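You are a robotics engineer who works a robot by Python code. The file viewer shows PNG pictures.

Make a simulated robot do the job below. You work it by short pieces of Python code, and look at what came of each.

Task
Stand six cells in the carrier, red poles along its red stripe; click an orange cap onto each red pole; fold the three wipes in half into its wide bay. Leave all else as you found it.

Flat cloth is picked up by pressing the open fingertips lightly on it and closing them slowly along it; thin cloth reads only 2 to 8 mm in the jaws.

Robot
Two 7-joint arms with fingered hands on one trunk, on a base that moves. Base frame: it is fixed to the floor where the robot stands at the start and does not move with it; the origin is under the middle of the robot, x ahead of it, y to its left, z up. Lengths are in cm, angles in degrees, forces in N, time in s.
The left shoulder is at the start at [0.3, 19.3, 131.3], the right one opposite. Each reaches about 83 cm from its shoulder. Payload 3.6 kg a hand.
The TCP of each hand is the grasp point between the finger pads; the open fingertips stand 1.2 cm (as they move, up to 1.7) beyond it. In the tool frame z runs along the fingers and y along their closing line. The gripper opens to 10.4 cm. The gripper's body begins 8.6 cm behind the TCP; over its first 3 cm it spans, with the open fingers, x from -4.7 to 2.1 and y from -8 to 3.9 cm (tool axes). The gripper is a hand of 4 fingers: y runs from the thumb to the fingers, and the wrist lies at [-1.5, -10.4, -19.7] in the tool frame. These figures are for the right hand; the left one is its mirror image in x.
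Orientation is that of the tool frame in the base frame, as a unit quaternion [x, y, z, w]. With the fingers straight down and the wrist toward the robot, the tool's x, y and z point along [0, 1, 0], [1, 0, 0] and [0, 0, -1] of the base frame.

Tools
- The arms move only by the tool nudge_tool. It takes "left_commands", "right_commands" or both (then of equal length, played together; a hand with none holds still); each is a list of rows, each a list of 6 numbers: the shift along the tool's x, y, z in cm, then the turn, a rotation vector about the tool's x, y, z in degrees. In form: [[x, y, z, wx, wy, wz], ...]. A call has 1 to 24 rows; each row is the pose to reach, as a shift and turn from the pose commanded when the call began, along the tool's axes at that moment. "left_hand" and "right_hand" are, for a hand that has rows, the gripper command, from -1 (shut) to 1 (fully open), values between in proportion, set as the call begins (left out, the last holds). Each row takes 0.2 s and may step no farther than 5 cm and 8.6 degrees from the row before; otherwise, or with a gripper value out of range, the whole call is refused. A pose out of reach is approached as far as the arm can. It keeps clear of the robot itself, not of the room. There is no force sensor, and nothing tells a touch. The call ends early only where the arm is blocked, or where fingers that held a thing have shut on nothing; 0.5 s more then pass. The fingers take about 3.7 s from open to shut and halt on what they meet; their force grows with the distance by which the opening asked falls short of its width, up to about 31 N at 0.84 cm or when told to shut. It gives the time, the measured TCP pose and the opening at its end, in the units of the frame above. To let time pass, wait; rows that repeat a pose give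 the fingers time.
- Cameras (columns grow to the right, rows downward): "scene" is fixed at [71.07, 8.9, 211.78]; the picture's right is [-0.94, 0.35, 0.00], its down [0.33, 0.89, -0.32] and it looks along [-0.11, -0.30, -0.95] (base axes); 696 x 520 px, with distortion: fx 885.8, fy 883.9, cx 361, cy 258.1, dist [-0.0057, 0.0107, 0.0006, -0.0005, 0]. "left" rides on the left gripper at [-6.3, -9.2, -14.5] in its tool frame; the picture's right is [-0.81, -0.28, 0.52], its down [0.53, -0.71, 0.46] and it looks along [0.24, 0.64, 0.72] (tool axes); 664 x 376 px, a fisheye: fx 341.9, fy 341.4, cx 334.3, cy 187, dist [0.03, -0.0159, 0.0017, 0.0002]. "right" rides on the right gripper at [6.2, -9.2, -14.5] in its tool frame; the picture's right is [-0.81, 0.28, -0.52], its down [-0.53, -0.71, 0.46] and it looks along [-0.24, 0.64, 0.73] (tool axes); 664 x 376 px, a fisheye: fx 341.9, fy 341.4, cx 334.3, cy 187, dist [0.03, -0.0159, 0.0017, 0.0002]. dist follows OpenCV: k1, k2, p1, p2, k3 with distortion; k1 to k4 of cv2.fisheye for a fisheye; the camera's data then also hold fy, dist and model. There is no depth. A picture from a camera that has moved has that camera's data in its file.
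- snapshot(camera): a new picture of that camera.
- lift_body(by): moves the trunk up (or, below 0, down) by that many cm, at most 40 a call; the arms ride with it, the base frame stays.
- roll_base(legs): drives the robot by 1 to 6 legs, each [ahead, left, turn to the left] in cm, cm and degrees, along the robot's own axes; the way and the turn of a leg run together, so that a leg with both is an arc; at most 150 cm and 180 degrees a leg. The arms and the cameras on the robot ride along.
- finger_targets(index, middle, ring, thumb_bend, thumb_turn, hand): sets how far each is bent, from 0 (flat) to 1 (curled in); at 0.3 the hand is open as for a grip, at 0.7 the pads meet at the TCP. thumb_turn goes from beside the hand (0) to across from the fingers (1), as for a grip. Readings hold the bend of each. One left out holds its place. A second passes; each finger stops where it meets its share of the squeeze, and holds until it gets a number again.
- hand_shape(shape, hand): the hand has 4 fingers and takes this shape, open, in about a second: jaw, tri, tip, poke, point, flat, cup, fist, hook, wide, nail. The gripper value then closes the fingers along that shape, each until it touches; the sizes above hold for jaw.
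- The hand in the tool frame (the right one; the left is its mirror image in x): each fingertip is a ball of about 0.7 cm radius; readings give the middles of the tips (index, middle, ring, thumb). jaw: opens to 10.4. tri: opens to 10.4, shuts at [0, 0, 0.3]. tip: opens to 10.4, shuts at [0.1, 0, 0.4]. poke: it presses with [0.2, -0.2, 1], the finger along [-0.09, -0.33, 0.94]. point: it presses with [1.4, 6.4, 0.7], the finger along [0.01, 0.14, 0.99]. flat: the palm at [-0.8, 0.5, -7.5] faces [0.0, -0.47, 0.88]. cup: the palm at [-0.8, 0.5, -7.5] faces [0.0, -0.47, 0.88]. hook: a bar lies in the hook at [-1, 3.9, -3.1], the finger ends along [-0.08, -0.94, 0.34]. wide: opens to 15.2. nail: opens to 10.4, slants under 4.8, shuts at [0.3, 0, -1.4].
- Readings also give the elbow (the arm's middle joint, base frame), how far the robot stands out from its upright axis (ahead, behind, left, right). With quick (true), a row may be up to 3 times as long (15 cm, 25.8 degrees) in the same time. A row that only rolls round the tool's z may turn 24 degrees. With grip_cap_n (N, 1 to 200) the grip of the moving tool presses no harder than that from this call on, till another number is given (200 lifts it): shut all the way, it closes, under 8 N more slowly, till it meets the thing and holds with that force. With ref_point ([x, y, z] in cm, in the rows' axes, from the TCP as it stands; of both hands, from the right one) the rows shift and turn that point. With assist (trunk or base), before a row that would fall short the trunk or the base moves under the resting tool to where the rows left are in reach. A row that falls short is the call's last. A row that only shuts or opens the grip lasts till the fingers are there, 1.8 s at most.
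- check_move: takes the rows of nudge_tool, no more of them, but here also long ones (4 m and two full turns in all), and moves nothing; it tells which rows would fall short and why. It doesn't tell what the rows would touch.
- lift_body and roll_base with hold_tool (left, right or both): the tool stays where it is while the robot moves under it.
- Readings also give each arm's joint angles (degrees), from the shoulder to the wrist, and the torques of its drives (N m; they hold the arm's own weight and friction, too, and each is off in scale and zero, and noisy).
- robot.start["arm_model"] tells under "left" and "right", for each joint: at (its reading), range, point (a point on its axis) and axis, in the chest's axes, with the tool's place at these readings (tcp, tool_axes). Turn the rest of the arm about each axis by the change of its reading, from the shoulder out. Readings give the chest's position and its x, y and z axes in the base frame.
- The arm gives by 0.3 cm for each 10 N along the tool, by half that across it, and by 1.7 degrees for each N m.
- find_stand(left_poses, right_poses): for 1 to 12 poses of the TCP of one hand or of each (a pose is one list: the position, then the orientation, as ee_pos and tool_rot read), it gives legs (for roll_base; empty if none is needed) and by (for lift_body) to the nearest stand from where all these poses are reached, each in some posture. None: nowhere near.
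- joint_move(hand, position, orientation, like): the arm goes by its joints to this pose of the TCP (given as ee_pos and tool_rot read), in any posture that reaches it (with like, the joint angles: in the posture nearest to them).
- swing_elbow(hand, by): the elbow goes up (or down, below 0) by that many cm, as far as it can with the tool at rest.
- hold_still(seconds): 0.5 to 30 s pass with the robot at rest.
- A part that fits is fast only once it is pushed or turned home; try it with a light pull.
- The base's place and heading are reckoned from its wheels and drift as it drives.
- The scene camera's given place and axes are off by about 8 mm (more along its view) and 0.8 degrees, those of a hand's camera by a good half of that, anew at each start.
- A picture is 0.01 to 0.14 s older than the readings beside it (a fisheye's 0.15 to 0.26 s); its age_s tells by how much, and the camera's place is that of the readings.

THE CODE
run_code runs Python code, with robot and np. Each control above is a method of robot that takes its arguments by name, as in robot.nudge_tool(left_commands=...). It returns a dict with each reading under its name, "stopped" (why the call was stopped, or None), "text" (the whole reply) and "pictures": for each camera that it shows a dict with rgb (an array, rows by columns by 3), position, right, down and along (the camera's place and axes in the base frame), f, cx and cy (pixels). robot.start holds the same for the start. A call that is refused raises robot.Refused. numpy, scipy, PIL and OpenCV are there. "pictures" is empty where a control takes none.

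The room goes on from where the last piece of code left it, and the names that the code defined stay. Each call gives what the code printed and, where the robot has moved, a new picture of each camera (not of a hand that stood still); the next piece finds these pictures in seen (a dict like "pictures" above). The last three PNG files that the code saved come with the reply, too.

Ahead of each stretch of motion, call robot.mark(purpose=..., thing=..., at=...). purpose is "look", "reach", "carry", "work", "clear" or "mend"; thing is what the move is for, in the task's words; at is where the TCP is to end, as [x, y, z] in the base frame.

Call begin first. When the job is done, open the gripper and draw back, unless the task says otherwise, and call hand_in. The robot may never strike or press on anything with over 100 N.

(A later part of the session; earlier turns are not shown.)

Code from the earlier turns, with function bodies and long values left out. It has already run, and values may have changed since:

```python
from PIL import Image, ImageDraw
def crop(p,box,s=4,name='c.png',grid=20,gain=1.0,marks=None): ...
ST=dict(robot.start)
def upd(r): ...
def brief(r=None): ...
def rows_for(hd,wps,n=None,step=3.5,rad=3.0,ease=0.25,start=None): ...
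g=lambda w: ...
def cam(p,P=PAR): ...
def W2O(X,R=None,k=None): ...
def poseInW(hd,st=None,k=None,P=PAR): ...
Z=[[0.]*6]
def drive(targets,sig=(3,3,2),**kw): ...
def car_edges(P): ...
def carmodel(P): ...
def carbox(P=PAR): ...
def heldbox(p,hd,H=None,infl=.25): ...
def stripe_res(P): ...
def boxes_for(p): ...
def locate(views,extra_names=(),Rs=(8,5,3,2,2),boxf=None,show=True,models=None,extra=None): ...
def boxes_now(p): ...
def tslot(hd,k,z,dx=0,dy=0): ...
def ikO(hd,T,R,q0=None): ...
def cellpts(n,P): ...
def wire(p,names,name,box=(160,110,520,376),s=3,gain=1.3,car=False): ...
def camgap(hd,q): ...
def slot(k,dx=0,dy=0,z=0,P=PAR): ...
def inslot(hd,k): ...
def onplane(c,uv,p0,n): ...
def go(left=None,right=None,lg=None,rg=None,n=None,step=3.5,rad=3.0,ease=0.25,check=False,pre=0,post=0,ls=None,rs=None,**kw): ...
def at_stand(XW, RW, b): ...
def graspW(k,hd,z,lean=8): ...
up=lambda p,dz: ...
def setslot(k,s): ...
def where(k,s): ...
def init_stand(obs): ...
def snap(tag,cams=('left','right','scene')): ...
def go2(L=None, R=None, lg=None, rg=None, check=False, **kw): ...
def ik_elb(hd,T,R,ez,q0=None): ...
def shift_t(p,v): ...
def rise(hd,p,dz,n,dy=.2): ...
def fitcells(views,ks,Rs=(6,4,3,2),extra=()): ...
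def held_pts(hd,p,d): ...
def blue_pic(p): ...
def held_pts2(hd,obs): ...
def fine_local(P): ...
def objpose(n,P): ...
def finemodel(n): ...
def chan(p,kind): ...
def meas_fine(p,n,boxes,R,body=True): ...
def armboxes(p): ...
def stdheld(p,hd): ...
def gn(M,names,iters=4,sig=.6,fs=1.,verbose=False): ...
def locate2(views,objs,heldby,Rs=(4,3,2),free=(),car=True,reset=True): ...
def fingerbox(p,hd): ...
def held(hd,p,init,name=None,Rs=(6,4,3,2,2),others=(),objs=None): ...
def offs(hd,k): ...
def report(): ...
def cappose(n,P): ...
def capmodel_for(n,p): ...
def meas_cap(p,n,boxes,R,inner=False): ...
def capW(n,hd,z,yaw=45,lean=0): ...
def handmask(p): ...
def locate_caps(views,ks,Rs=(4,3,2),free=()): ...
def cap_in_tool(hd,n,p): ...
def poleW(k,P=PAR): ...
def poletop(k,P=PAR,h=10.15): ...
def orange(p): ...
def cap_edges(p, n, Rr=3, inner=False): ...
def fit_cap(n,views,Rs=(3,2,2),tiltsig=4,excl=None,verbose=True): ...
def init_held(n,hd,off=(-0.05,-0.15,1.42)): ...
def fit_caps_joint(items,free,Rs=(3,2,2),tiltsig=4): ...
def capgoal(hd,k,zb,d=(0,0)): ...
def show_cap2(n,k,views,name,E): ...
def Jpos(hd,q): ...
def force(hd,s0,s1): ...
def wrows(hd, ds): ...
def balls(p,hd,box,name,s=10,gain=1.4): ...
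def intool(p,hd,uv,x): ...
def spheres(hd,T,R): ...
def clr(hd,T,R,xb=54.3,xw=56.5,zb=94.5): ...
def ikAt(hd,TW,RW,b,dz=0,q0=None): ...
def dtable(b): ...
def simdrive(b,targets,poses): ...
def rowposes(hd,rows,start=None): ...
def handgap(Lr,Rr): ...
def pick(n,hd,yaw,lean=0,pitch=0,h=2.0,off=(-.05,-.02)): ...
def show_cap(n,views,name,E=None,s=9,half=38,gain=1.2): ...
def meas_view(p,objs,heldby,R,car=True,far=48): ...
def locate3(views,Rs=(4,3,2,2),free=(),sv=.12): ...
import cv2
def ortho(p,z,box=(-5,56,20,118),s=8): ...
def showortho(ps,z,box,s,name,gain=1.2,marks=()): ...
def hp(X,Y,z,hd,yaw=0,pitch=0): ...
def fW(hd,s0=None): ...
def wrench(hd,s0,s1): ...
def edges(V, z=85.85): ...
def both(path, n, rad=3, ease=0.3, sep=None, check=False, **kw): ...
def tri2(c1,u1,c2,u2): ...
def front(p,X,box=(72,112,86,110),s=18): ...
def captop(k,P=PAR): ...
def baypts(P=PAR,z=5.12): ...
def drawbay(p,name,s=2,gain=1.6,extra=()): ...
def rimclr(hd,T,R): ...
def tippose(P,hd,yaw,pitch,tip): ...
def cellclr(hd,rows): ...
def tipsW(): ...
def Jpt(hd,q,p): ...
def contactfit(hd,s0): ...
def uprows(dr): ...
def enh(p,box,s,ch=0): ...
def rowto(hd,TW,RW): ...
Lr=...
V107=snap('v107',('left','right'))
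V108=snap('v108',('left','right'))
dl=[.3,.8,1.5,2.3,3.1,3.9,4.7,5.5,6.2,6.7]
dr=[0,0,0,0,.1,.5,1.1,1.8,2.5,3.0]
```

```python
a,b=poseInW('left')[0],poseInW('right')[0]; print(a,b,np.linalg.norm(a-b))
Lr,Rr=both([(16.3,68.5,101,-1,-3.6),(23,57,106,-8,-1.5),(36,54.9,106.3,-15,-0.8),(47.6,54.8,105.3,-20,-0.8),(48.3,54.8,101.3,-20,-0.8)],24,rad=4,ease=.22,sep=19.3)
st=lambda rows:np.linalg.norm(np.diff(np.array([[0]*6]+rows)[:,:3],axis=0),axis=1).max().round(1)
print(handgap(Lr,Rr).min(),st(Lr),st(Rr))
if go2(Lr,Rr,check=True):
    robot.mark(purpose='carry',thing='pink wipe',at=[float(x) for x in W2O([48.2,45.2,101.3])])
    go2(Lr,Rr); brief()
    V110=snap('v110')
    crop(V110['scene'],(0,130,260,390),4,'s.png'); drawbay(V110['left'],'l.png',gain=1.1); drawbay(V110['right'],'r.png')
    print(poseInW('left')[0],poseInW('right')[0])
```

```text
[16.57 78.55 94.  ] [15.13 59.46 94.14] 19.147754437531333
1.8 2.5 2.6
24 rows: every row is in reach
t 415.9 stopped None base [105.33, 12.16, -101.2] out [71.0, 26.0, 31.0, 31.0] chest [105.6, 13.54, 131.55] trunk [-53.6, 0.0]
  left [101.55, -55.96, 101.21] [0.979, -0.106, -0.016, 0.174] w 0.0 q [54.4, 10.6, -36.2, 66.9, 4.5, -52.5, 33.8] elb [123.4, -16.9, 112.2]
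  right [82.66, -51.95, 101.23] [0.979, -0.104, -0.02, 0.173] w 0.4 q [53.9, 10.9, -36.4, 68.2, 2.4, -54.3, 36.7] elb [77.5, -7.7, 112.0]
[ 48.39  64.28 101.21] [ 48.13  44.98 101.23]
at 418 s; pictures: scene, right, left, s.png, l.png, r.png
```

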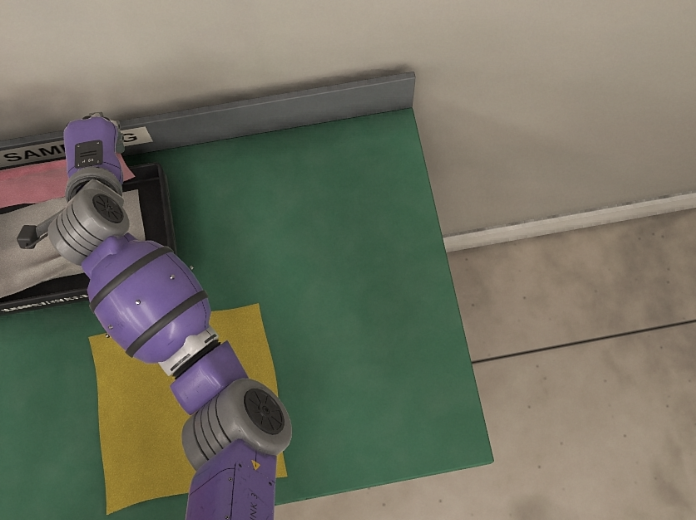

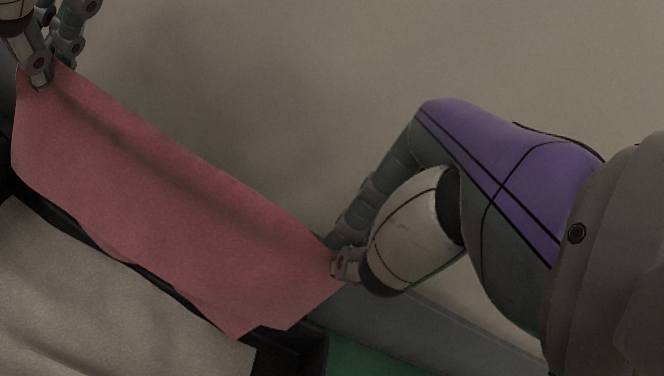

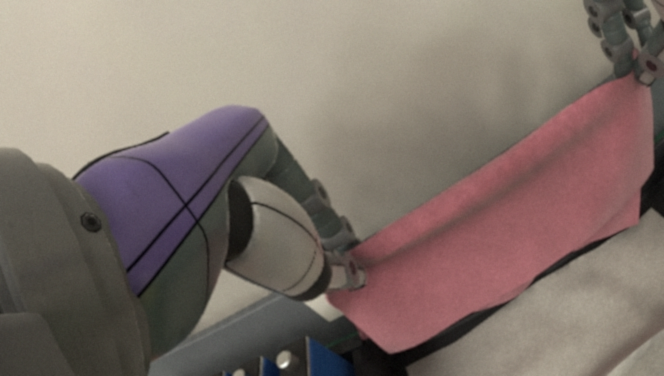

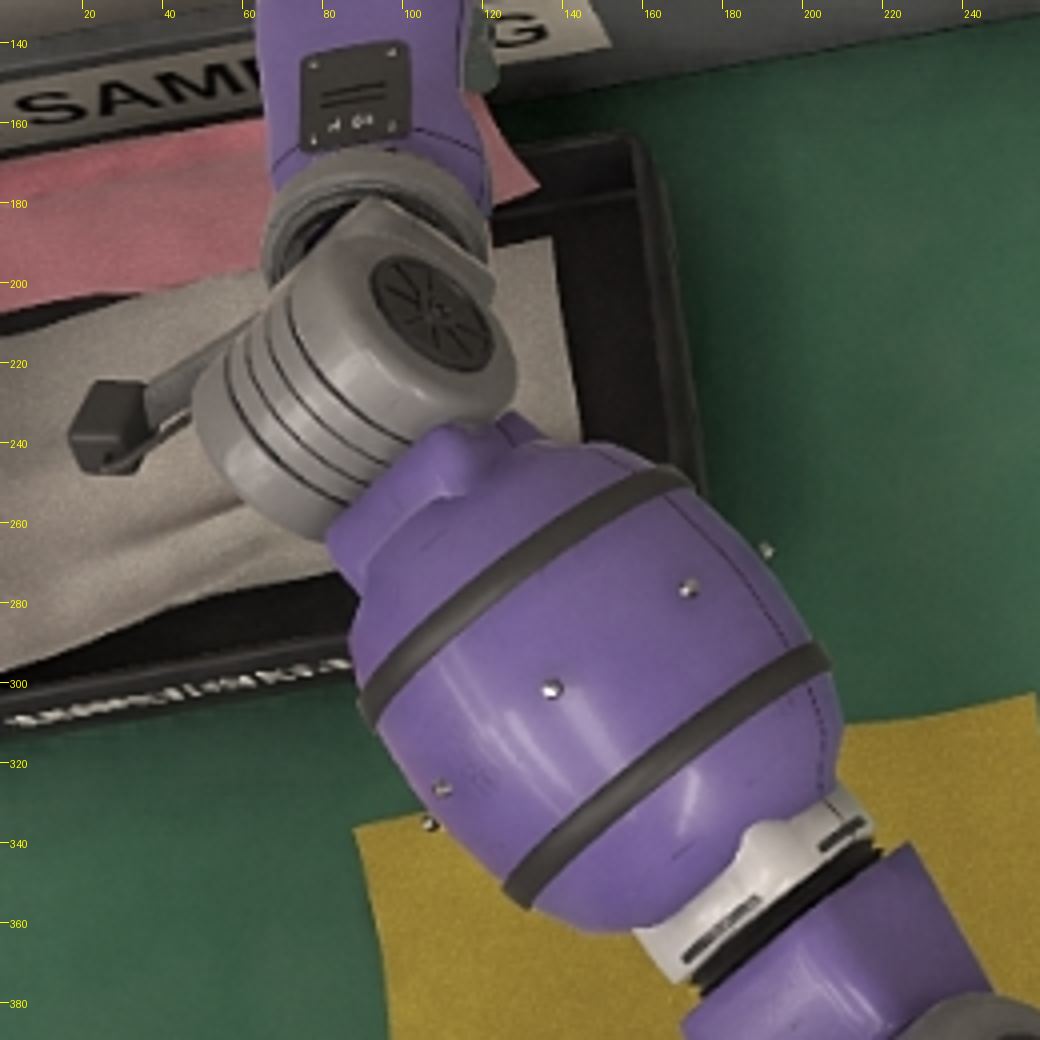

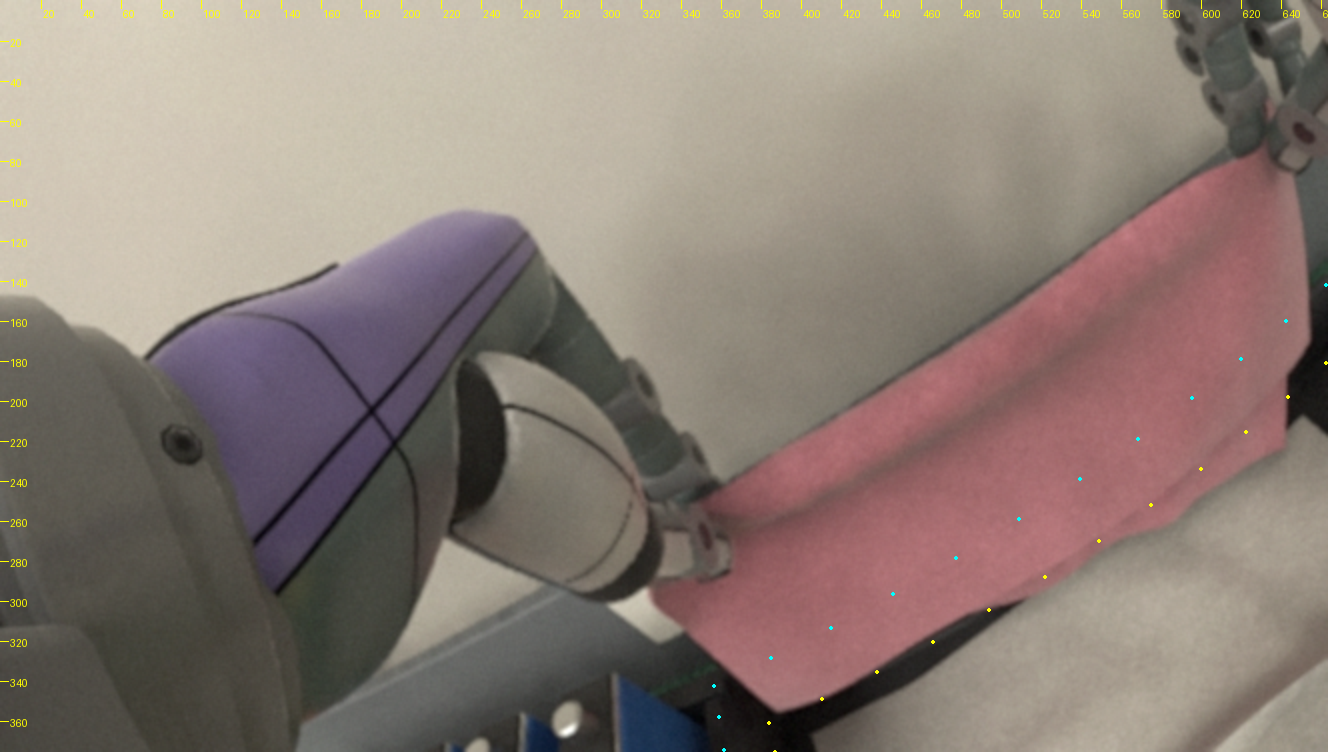

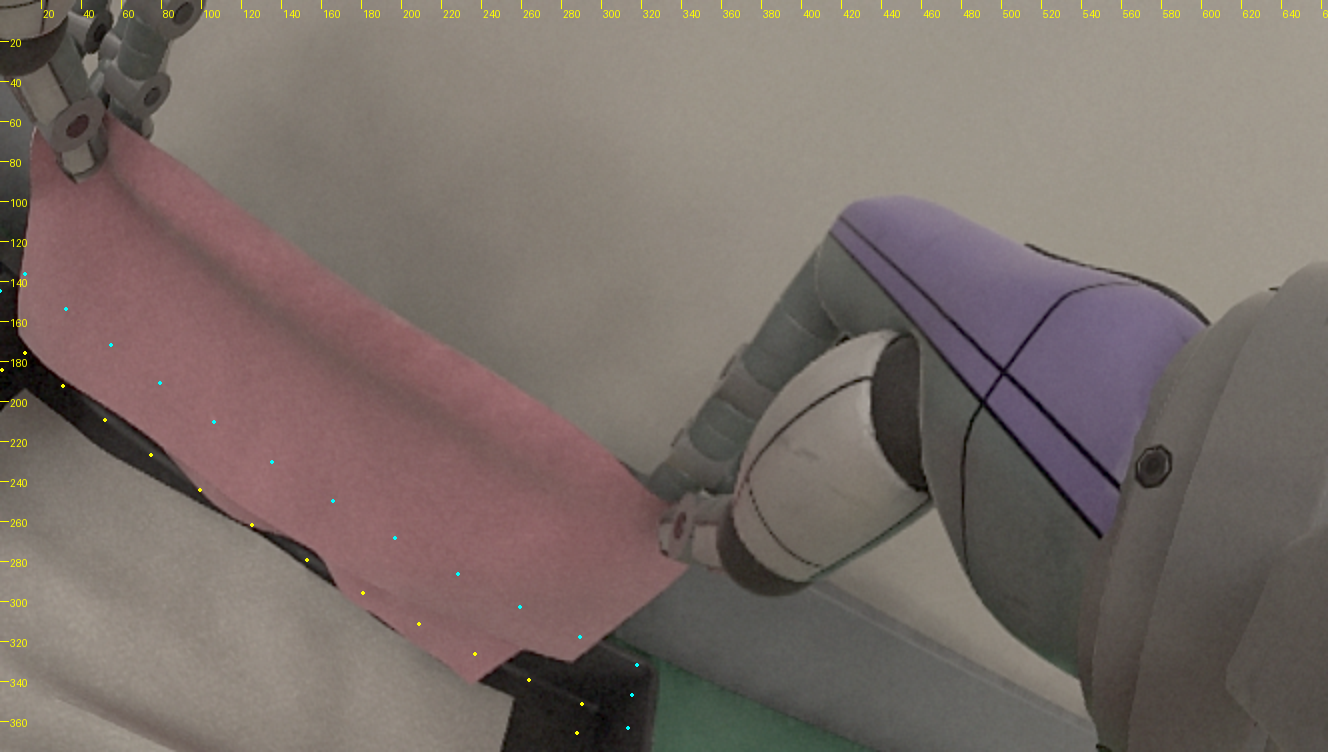

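```python
cl,cr,cs=cam(V110['left']),cam(V110['right']),cam(V110['scene'])
print('near left',tri2(cl,(388,356),cr,(9,166)))
print('far right',tri2(cl,(642,223),cr,(236,341)))
print('near right',tri2(cl,(655,170),cr,(285,330)),tri2(cr,(285,330),cs,(134.5,176)))
crop(V110['right'],(0,120,330,376),4,'r.png',gain=1.9)
```

```text
near left (array([47.6, 67.1, 91.2]), np.float64(0.06))
far right (array([47.2, 45.8, 88.4]), np.float64(0.29))
near right (array([48.1, 43.3, 91.5]), np.float64(0.21)) (array([49.1, 42.7, 90.1]), np.float64(0.06))
at 418 s; pictures: r.png
```

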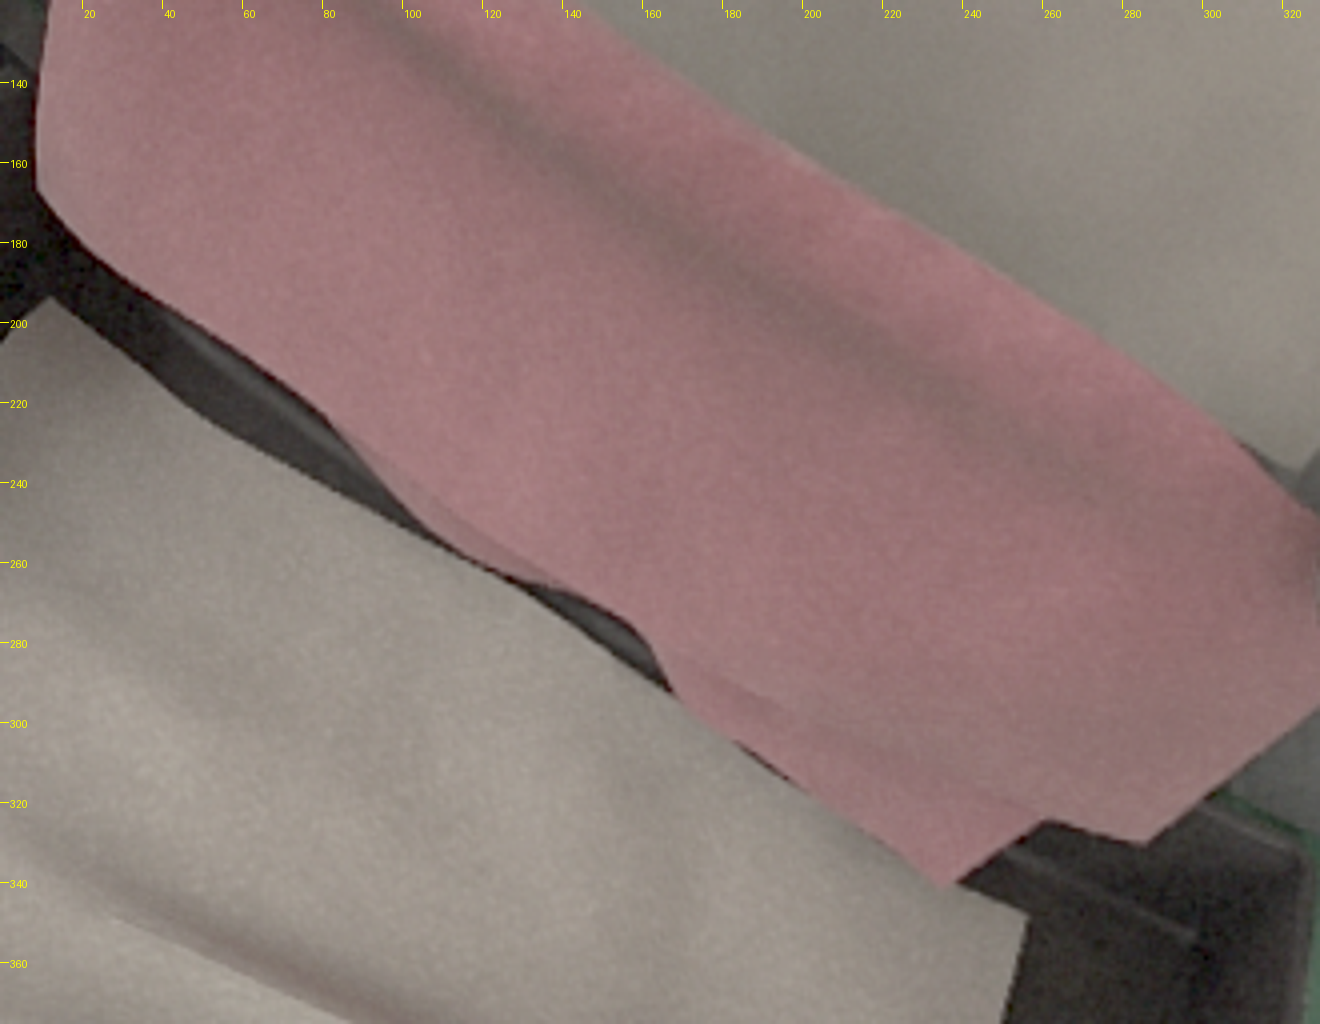

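```python
Lr,Rr=both([(48.2,54.7,98.4,-20,-0.8),(44.3,54.7,95.6,-20,-0.8),(40.4,54.7,92.7,-20,-0.8),(38.1,54.7,90.8,-20,-0.8)],18,rad=2,ease=.25,sep=18.9)
if go2(Lr,Rr,check=True):
    robot.mark(purpose='work',thing='pink wipe',at=[float(x) for x in W2O([38,45.2,90.8])])
    go2(Lr,Rr); brief()
    V111=snap('v111')
    crop(V111['scene'],(0,130,260,390),4,'s.png'); crop(V111['left'],(0,0,664,376),2,'l.png',gain=1.1); crop(V111['right'],(0,0,664,376),2,'r.png',gain=1.7)
    print(poseInW('left')[0],poseInW('right')[0])
```

```text
18 rows: every row is in reach
t 425.3 stopped None base [105.33, 12.16, -101.2] out [61.0, 26.0, 34.0, 34.0] chest [105.61, 13.51, 131.51] trunk [-53.6, 0.0]
  left [103.38, -45.93, 90.87] [0.98, -0.102, -0.019, 0.17] w 0.0 q [33.1, 15.7, -37.2, 84.6, -8.1, -51.1, 44.2] elb [127.8, -8.7, 104.9]
  right [84.95, -42.07, 90.88] [0.979, -0.104, -0.017, 0.173] w 0.4 q [32.7, 15.9, -37.6, 85.3, -10.2, -52.3, 46.9] elb [76.7, 1.5, 104.8]
[38.2  64.13 90.87] [37.99 45.3  90.88]
at 426 s; pictures: scene, right, left, s.png, l.png, r.png
```

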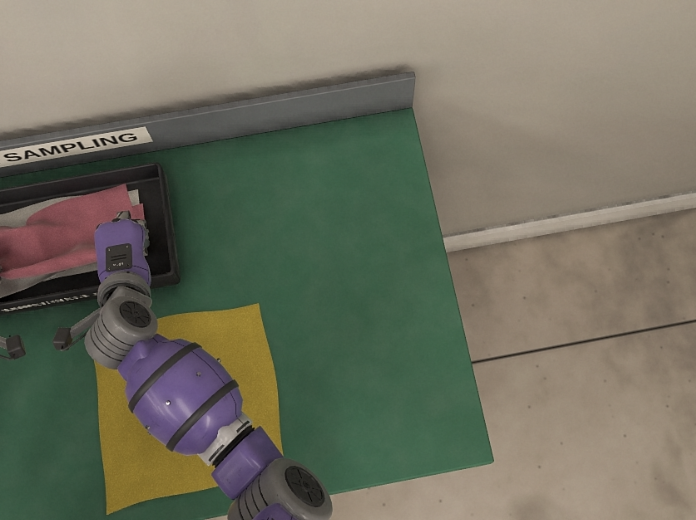

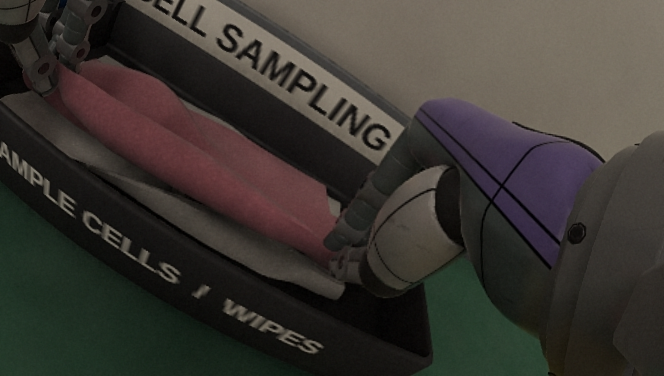

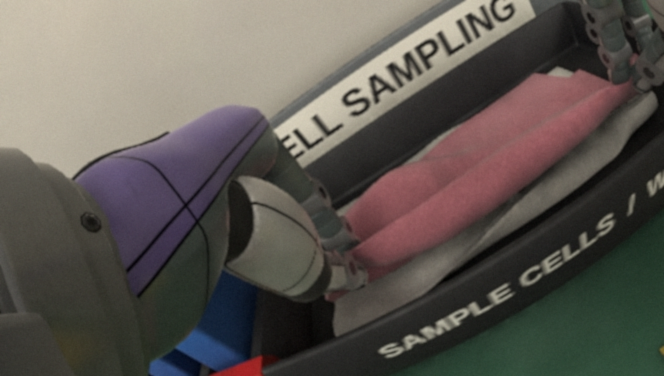

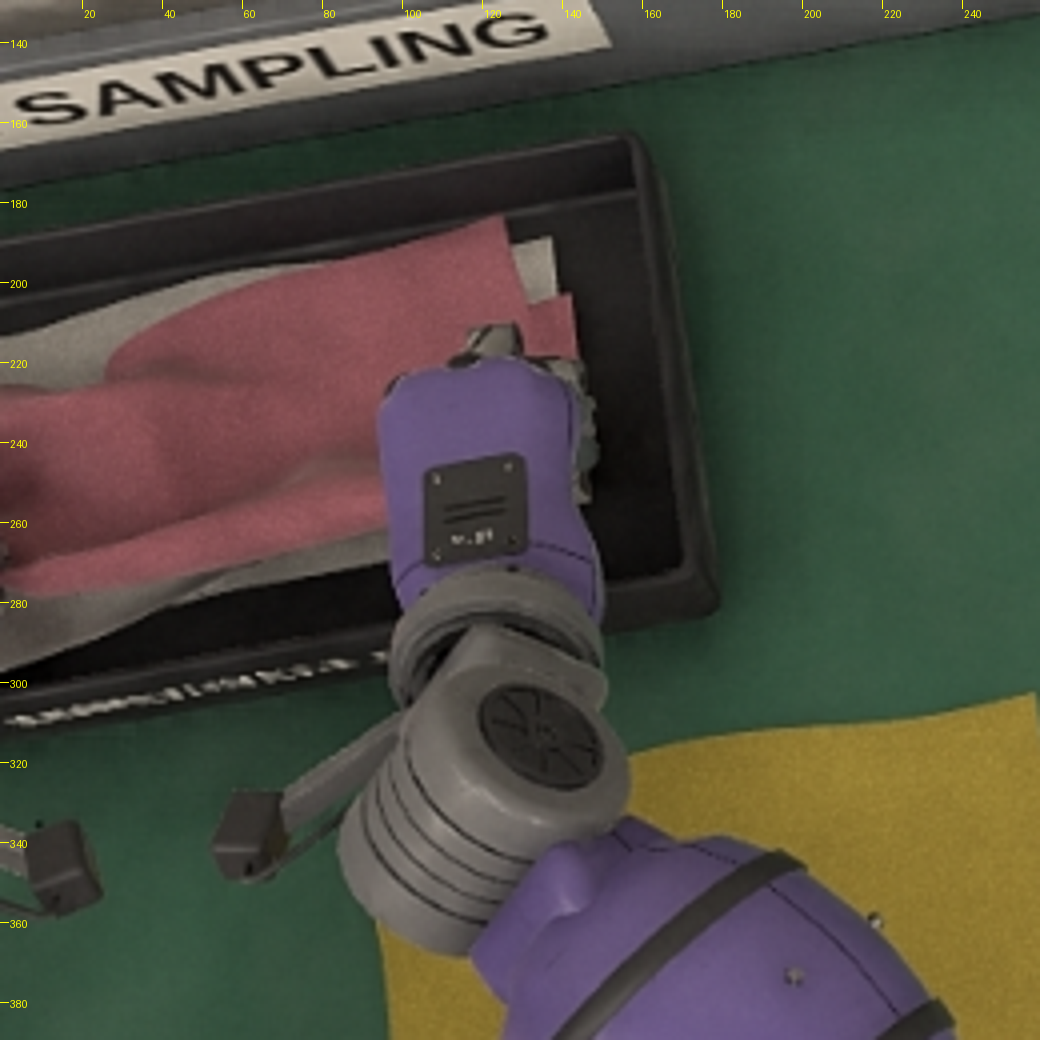

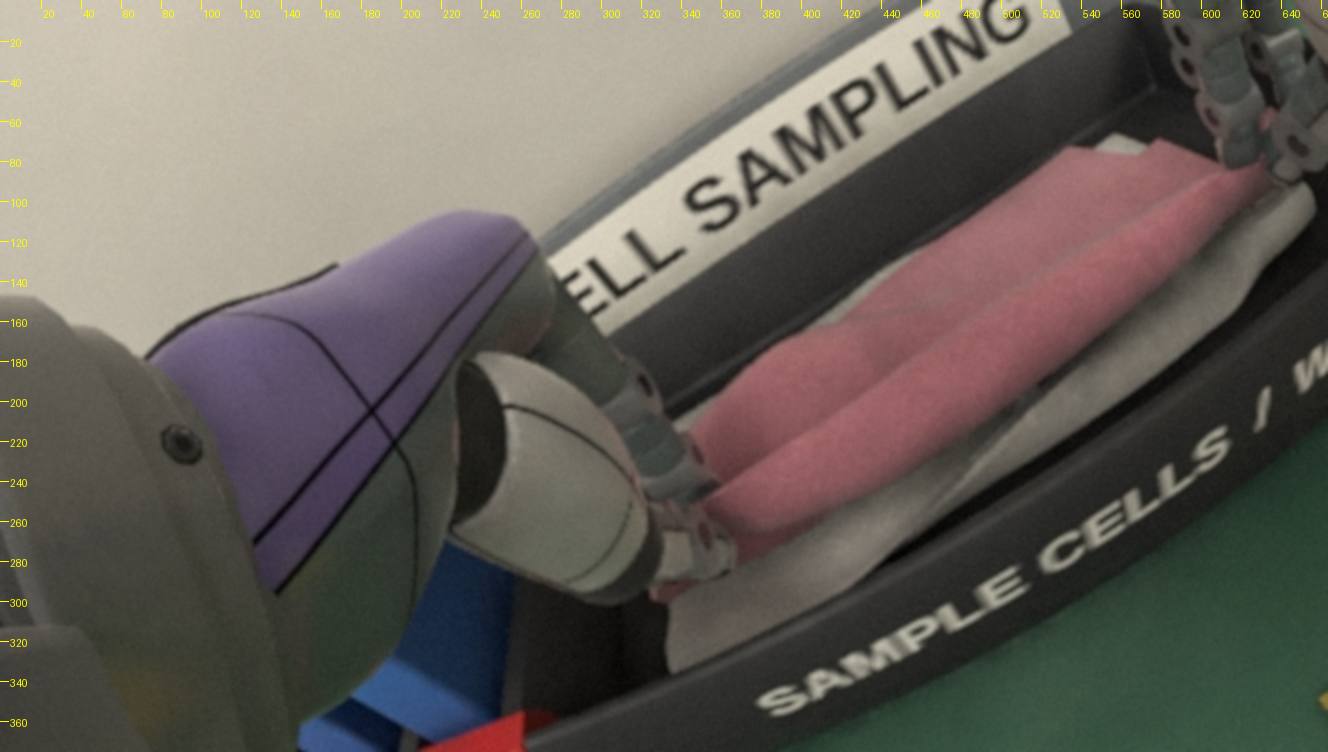

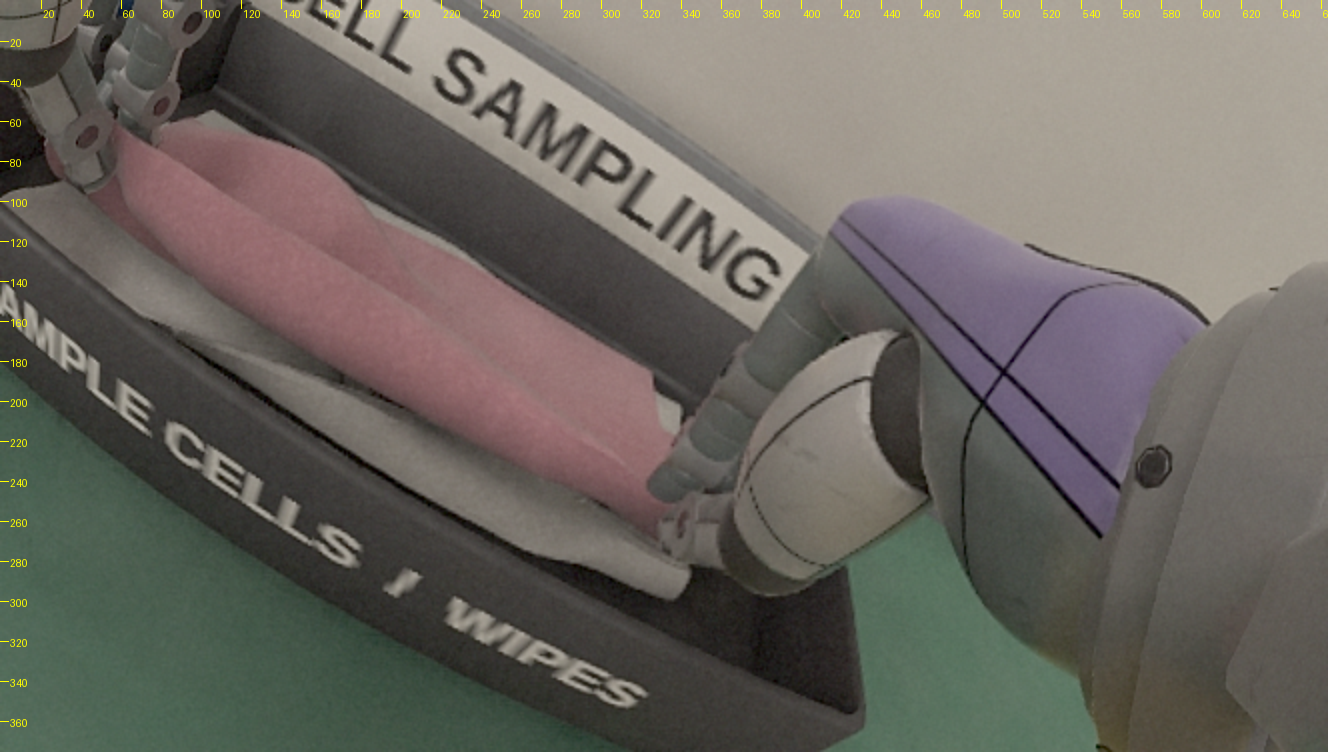

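```python
def enh2(p,box,s,gam=1.0):
    x0,y0,x1,y1=box; a=cv2.GaussianBlur(p['rgb'][y0:y1,x0:x1].astype(np.float32),(0,0),.8); a=cv2.resize(a,None,fx=s,fy=s,interpolation=cv2.INTER_CUBIC)
    lo,hi=np.percentile(a,[2,99.5]); return (np.clip((a-lo)/(hi-lo),0,1)**gam*255).astype(np.uint8)
Image.fromarray(enh2(V111['right'],(20,30,260,200),5)).save('r.png')
Image.fromarray(enh2(V111['left'],(310,110,530,290),5)).save('l.png')
Image.fromarray(enh2(V111['scene'],(0,180,110,300),9)).save('s.png')
cl,cr,cs=cam(V111['left']),cam(V111['right']),cam(V111['scene'])
print('kink',tri2(cl,(418,160),cr,(184,103)),tri2(cs,(27,223),cr,(184,103)))
print('far right corner',tri2(cl,(534,72),cr,(326,186)),'near right',tri2(cl,(577,69),cs,(142.5,203)))
print('bump top',tri2(cl,(390,172),cr,(160,78)))
```

```text
kink (array([44.4, 57.9, 89.1]), np.float64(0.06)) (array([45.5, 58.8, 88.5]), np.float64(1.19))
far right corner (array([49.2, 45.2, 86.8]), np.float64(0.03)) near right (array([46.1, 42.7, 86.7]), np.float64(0.06))
bump top (array([43.1, 59.8, 90.4]), np.float64(0.19))
at 426 s; pictures: r.png, l.png, s.png
```

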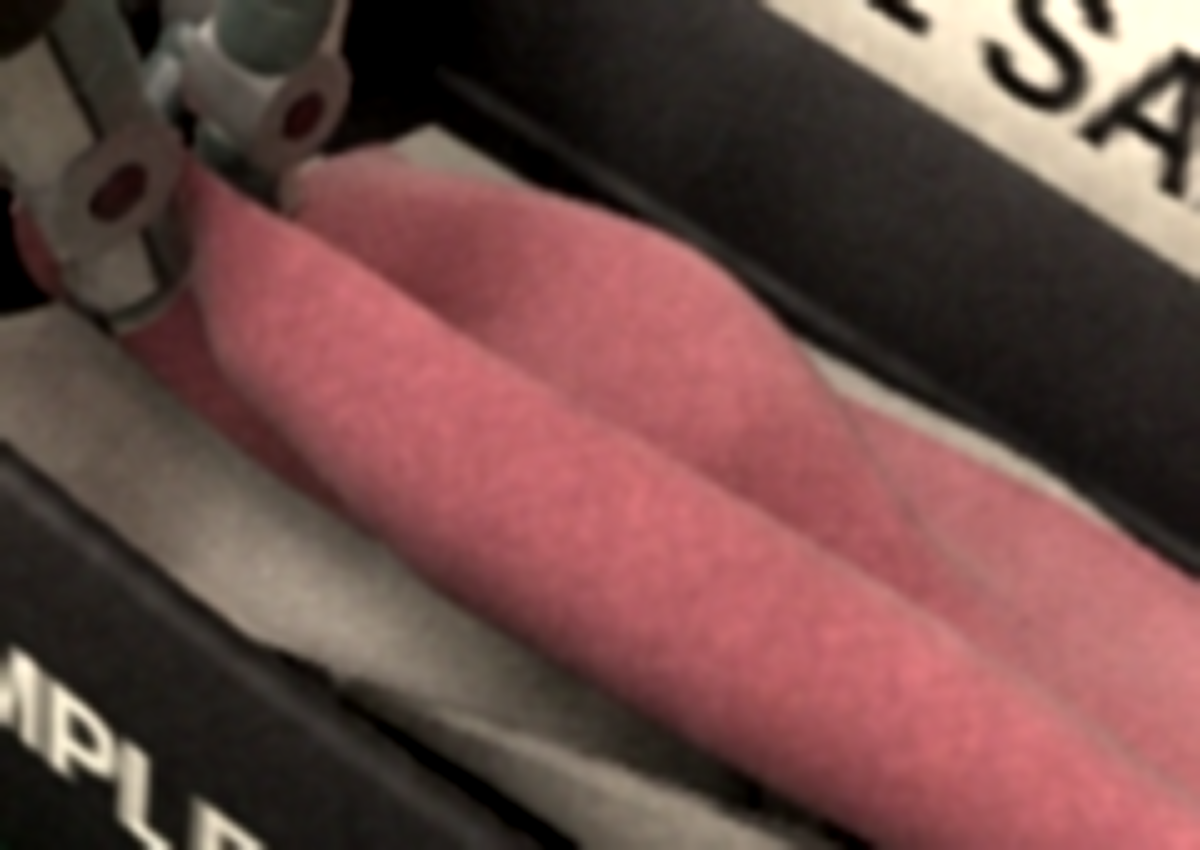

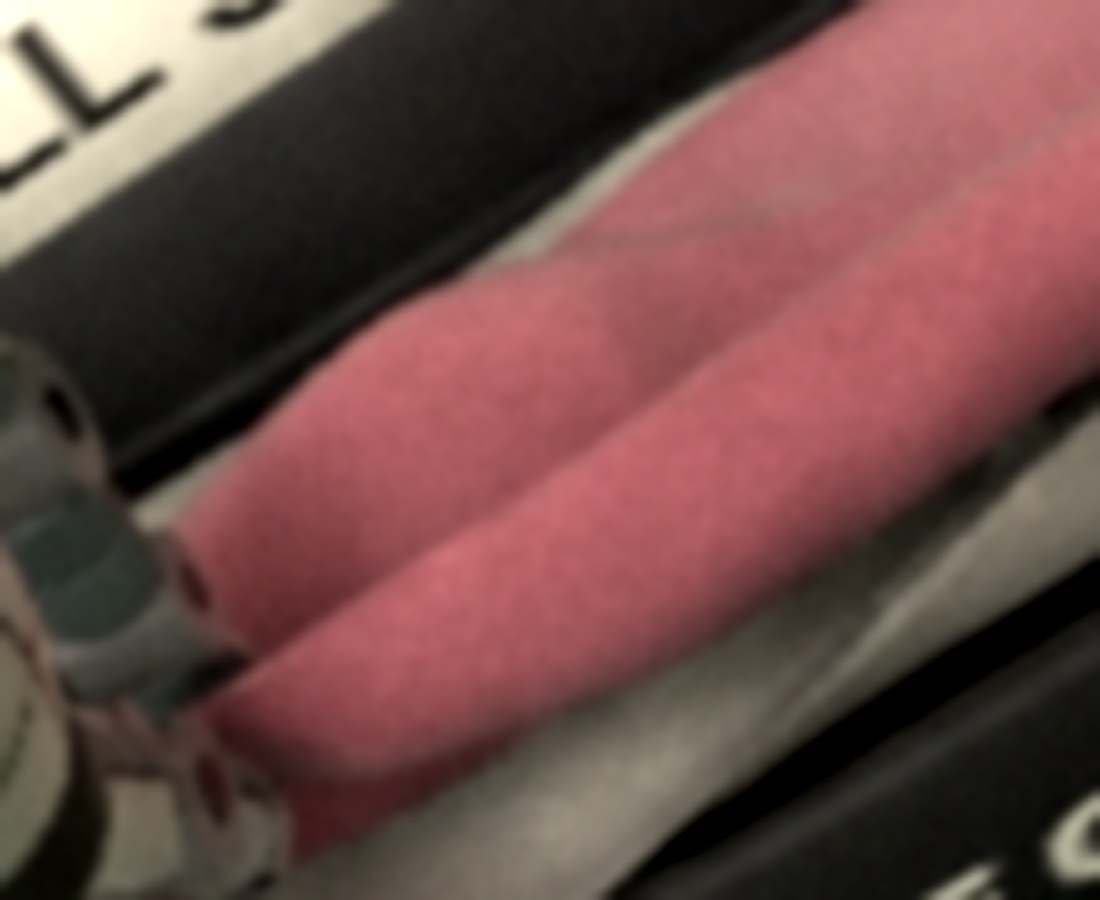

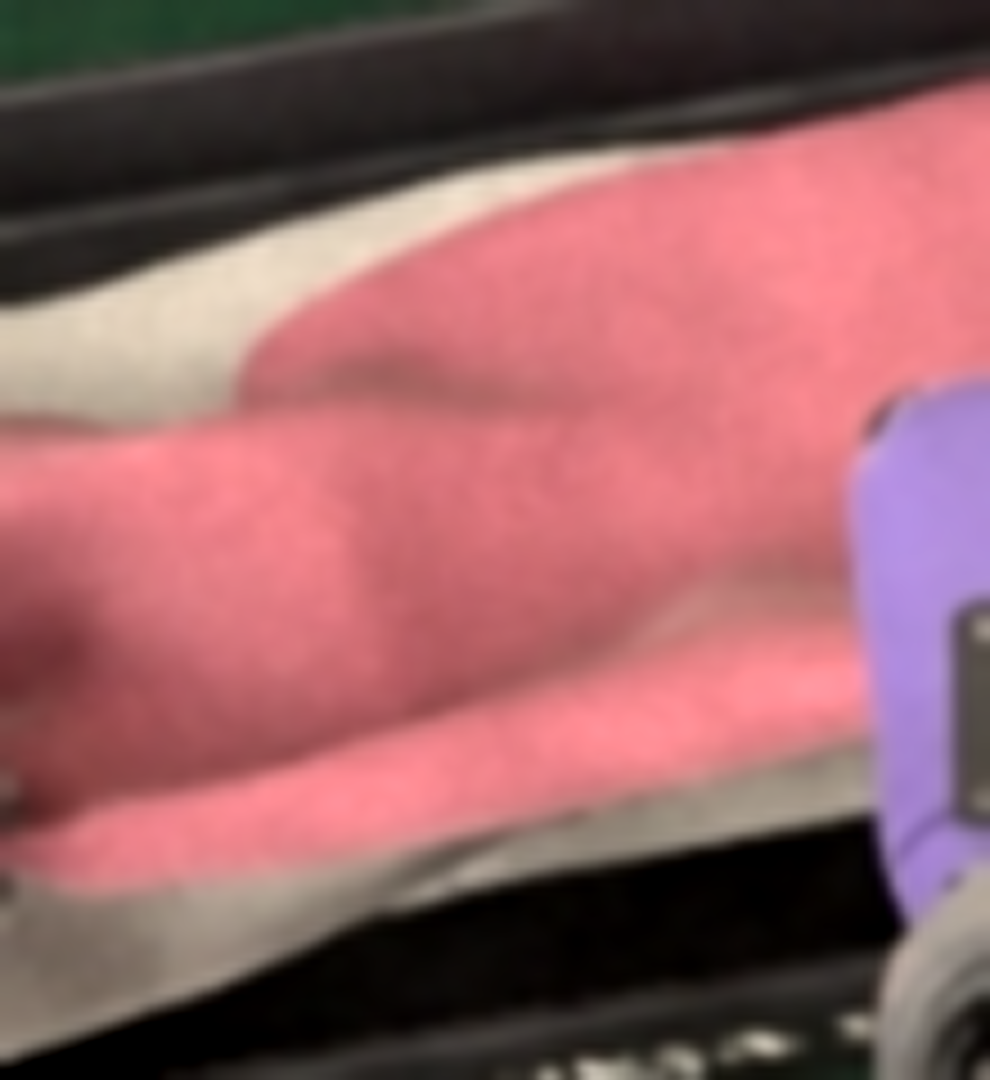

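```python
robot.mark(purpose='clear',thing='pink wipe',at=[float(x) for x in W2O([32,45.3,100])])
Lr,Rr=both([(37.9,54.7,95,-20,-0.8),(36,54.7,98.3,-13,-0.8),(32,54.7,100.5,-3,-0.8)],12,rad=2,ease=.35)
Lr,Rr=Z*4+Lr,Z*4+Rr
if go2(Lr,Rr,check=True):
    go2(Lr,Rr,lg=g(2.2),rg=g(2.2)); brief()
    V112=snap('v112')
    showortho([V112['left'],V112['right']],87.5,(30,54,36,74),18,'o.png',gain=1.3)
    Image.fromarray(enh2(V112['scene'],(0,160,190,310),6)).save('s.png')
    Image.fromarray(enh2(V112['right'],(70,50,370,300),4)).save('r.png')
```

```text
16 rows: every row is in reach
t 429.9 stopped None base [105.33, 12.16, -101.2] out [56.0, 26.0, 34.0, 34.0] chest [105.61, 13.51, 131.52] trunk [-53.6, 0.0]
  left [104.59, -39.92, 100.51] [0.994, -0.103, -0.003, 0.027] w 2.12 q [40.5, 18.2, -34.1, 103.7, 11.5, -87.7, 35.8] elb [128.5, -12.1, 107.5]
  right [86.11, -36.02, 100.48] [0.994, -0.105, -0.004, 0.024] w 2.08 q [40.3, 18.1, -34.1, 104.1, 10.6, -89.0, 37.1] elb [74.7, -1.4, 107.5]
at 430 s; pictures: scene, right, left, o.png, s.png, r.png
```

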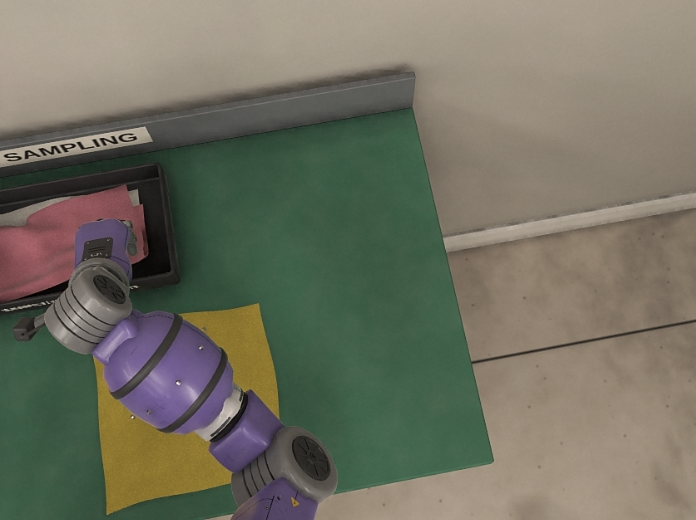

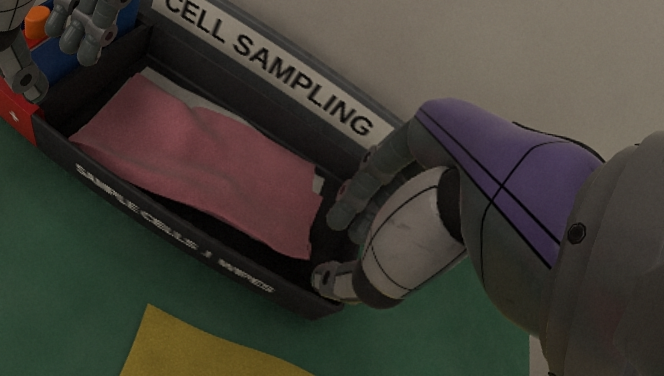

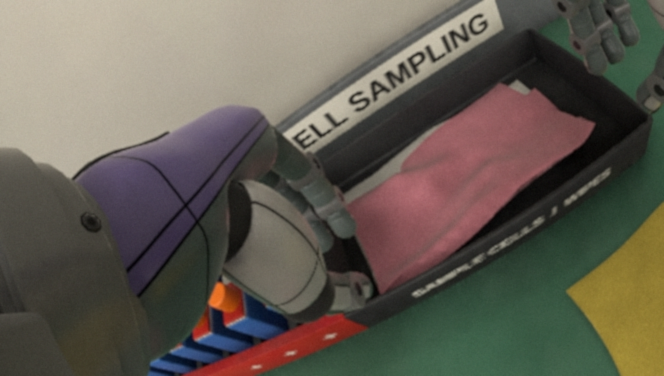

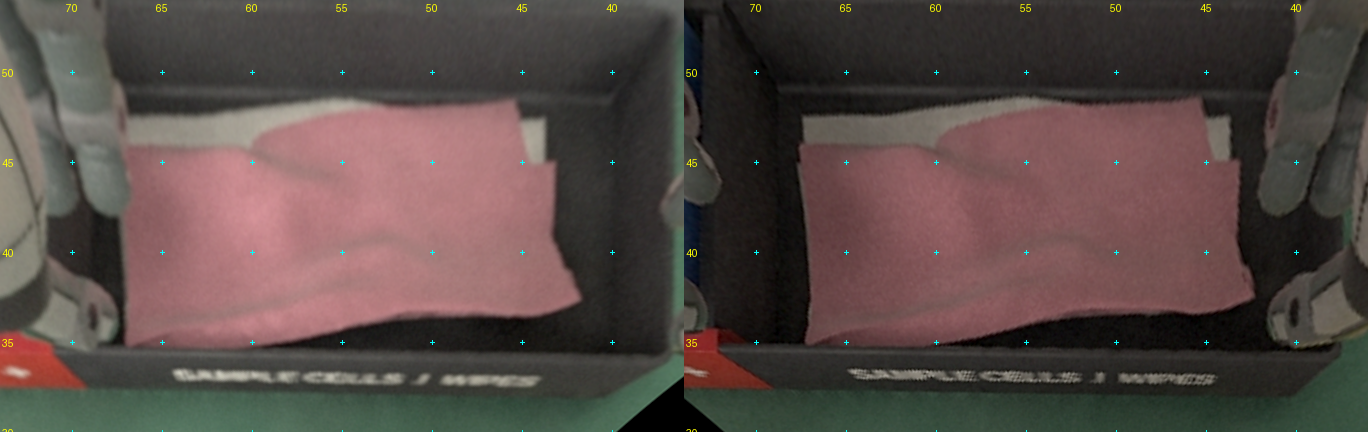

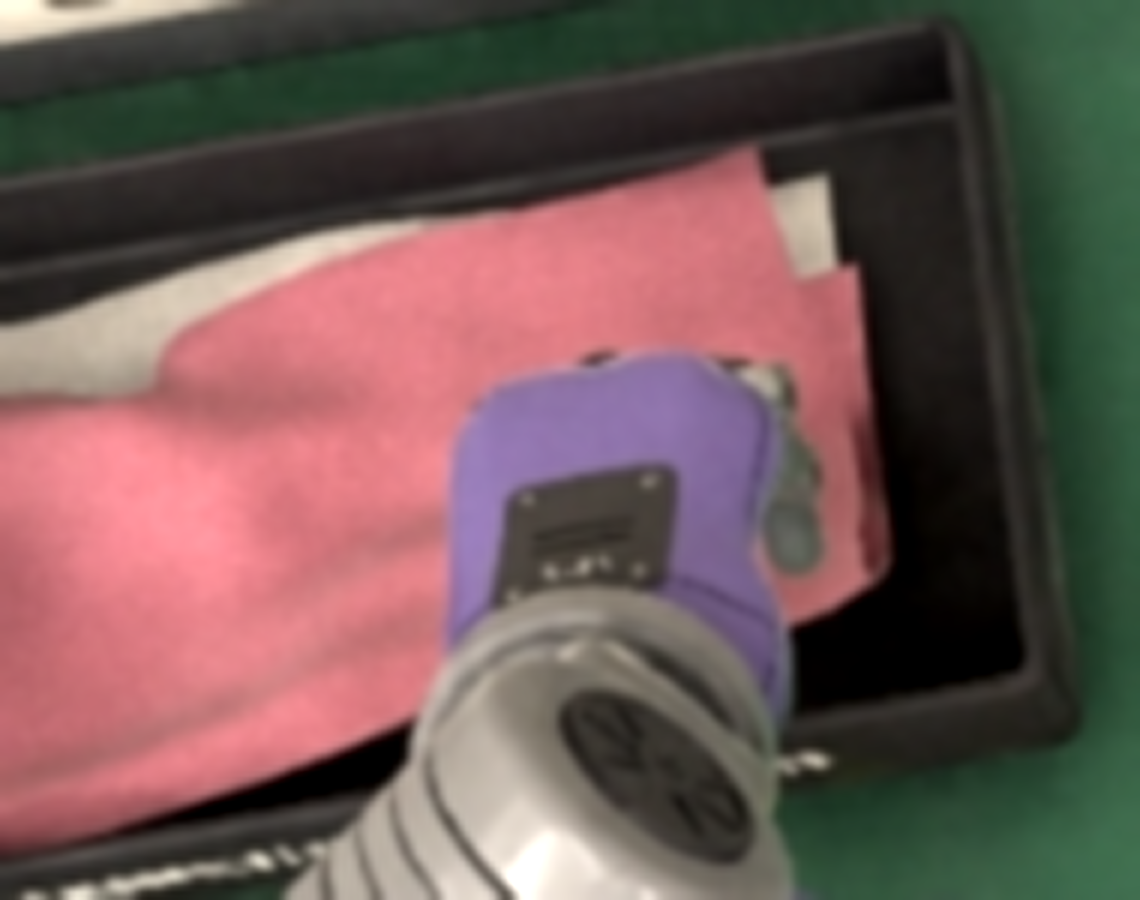

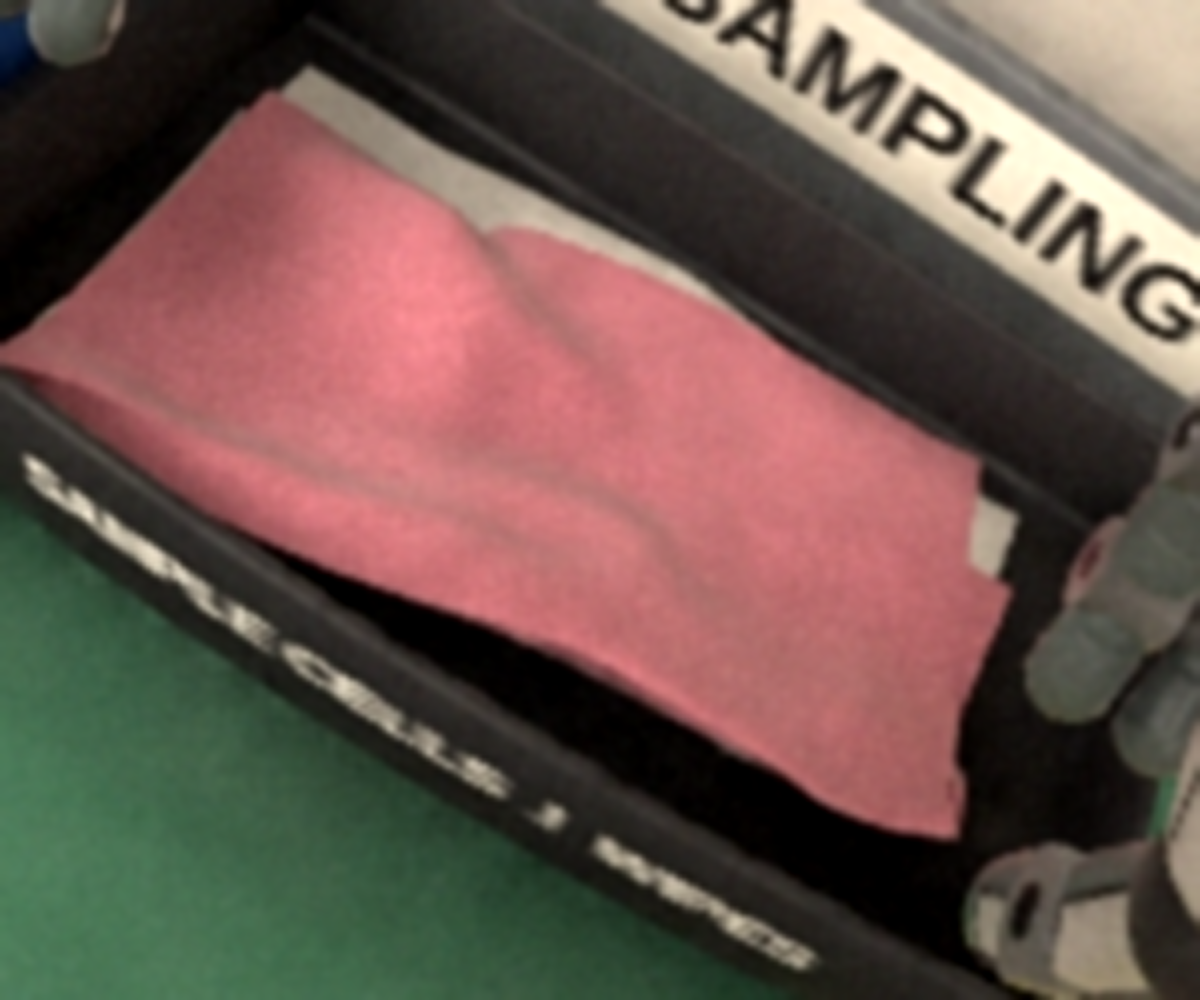

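```python
tipR=[1.4,6.38,0.0]
A=tippose((47.3,47.6,96.5),'right',-15,5,tipR); B=tippose((48.0,47.6,88.4),'right',-15,5,tipR)
Rr=rows_for('right',[W2O(*A),W2O(*B)],14,rad=3,ease=.3)
Lr=rows_for('left',[W2O(*hp(25,64,102,'left',-0.8,-2))],8)
print(handgap(Lr,Rr))
if go2(Lr,Rr,check=True):
    robot.mark(purpose='mend',thing='pink wipe',at=[float(x) for x in W2O(*B)[0]])
    upd(robot.hand_shape(shape='point',hand='right'))
    go2(Lr,Rr); S0=dict(ST); tipsW()
    V113=snap('v113',('left','right'))
    showortho([V113['left'],V113['right']],87.2,(30,54,36,74),18,'o.png',gain=1.3)
```

```text
[1.3 1.4 2.5 4.5 6.  5.3 5.7 6.1 6.2 6.4 6.2 6.1 6.2 6.2]
14 rows: every row is in reach
left [ 24.99  63.98 101.99] w 2.12 F [0. 0. 0.] [[26.8, 63.33, 101.71], [26.85, 65.06, 101.62], [26.82, 66.65, 102.07], [23.04, 64.06, 101.68]]
right [41.53 47.96 88.98] w 0.0 F [0. 0. 0.] [[47.96, 47.67, 88.39], [41.11, 47.15, 94.72], [40.39, 45.66, 95.27], [45.19, 48.87, 91.43]]
at 435 s; pictures: scene, right, left, o.png
```

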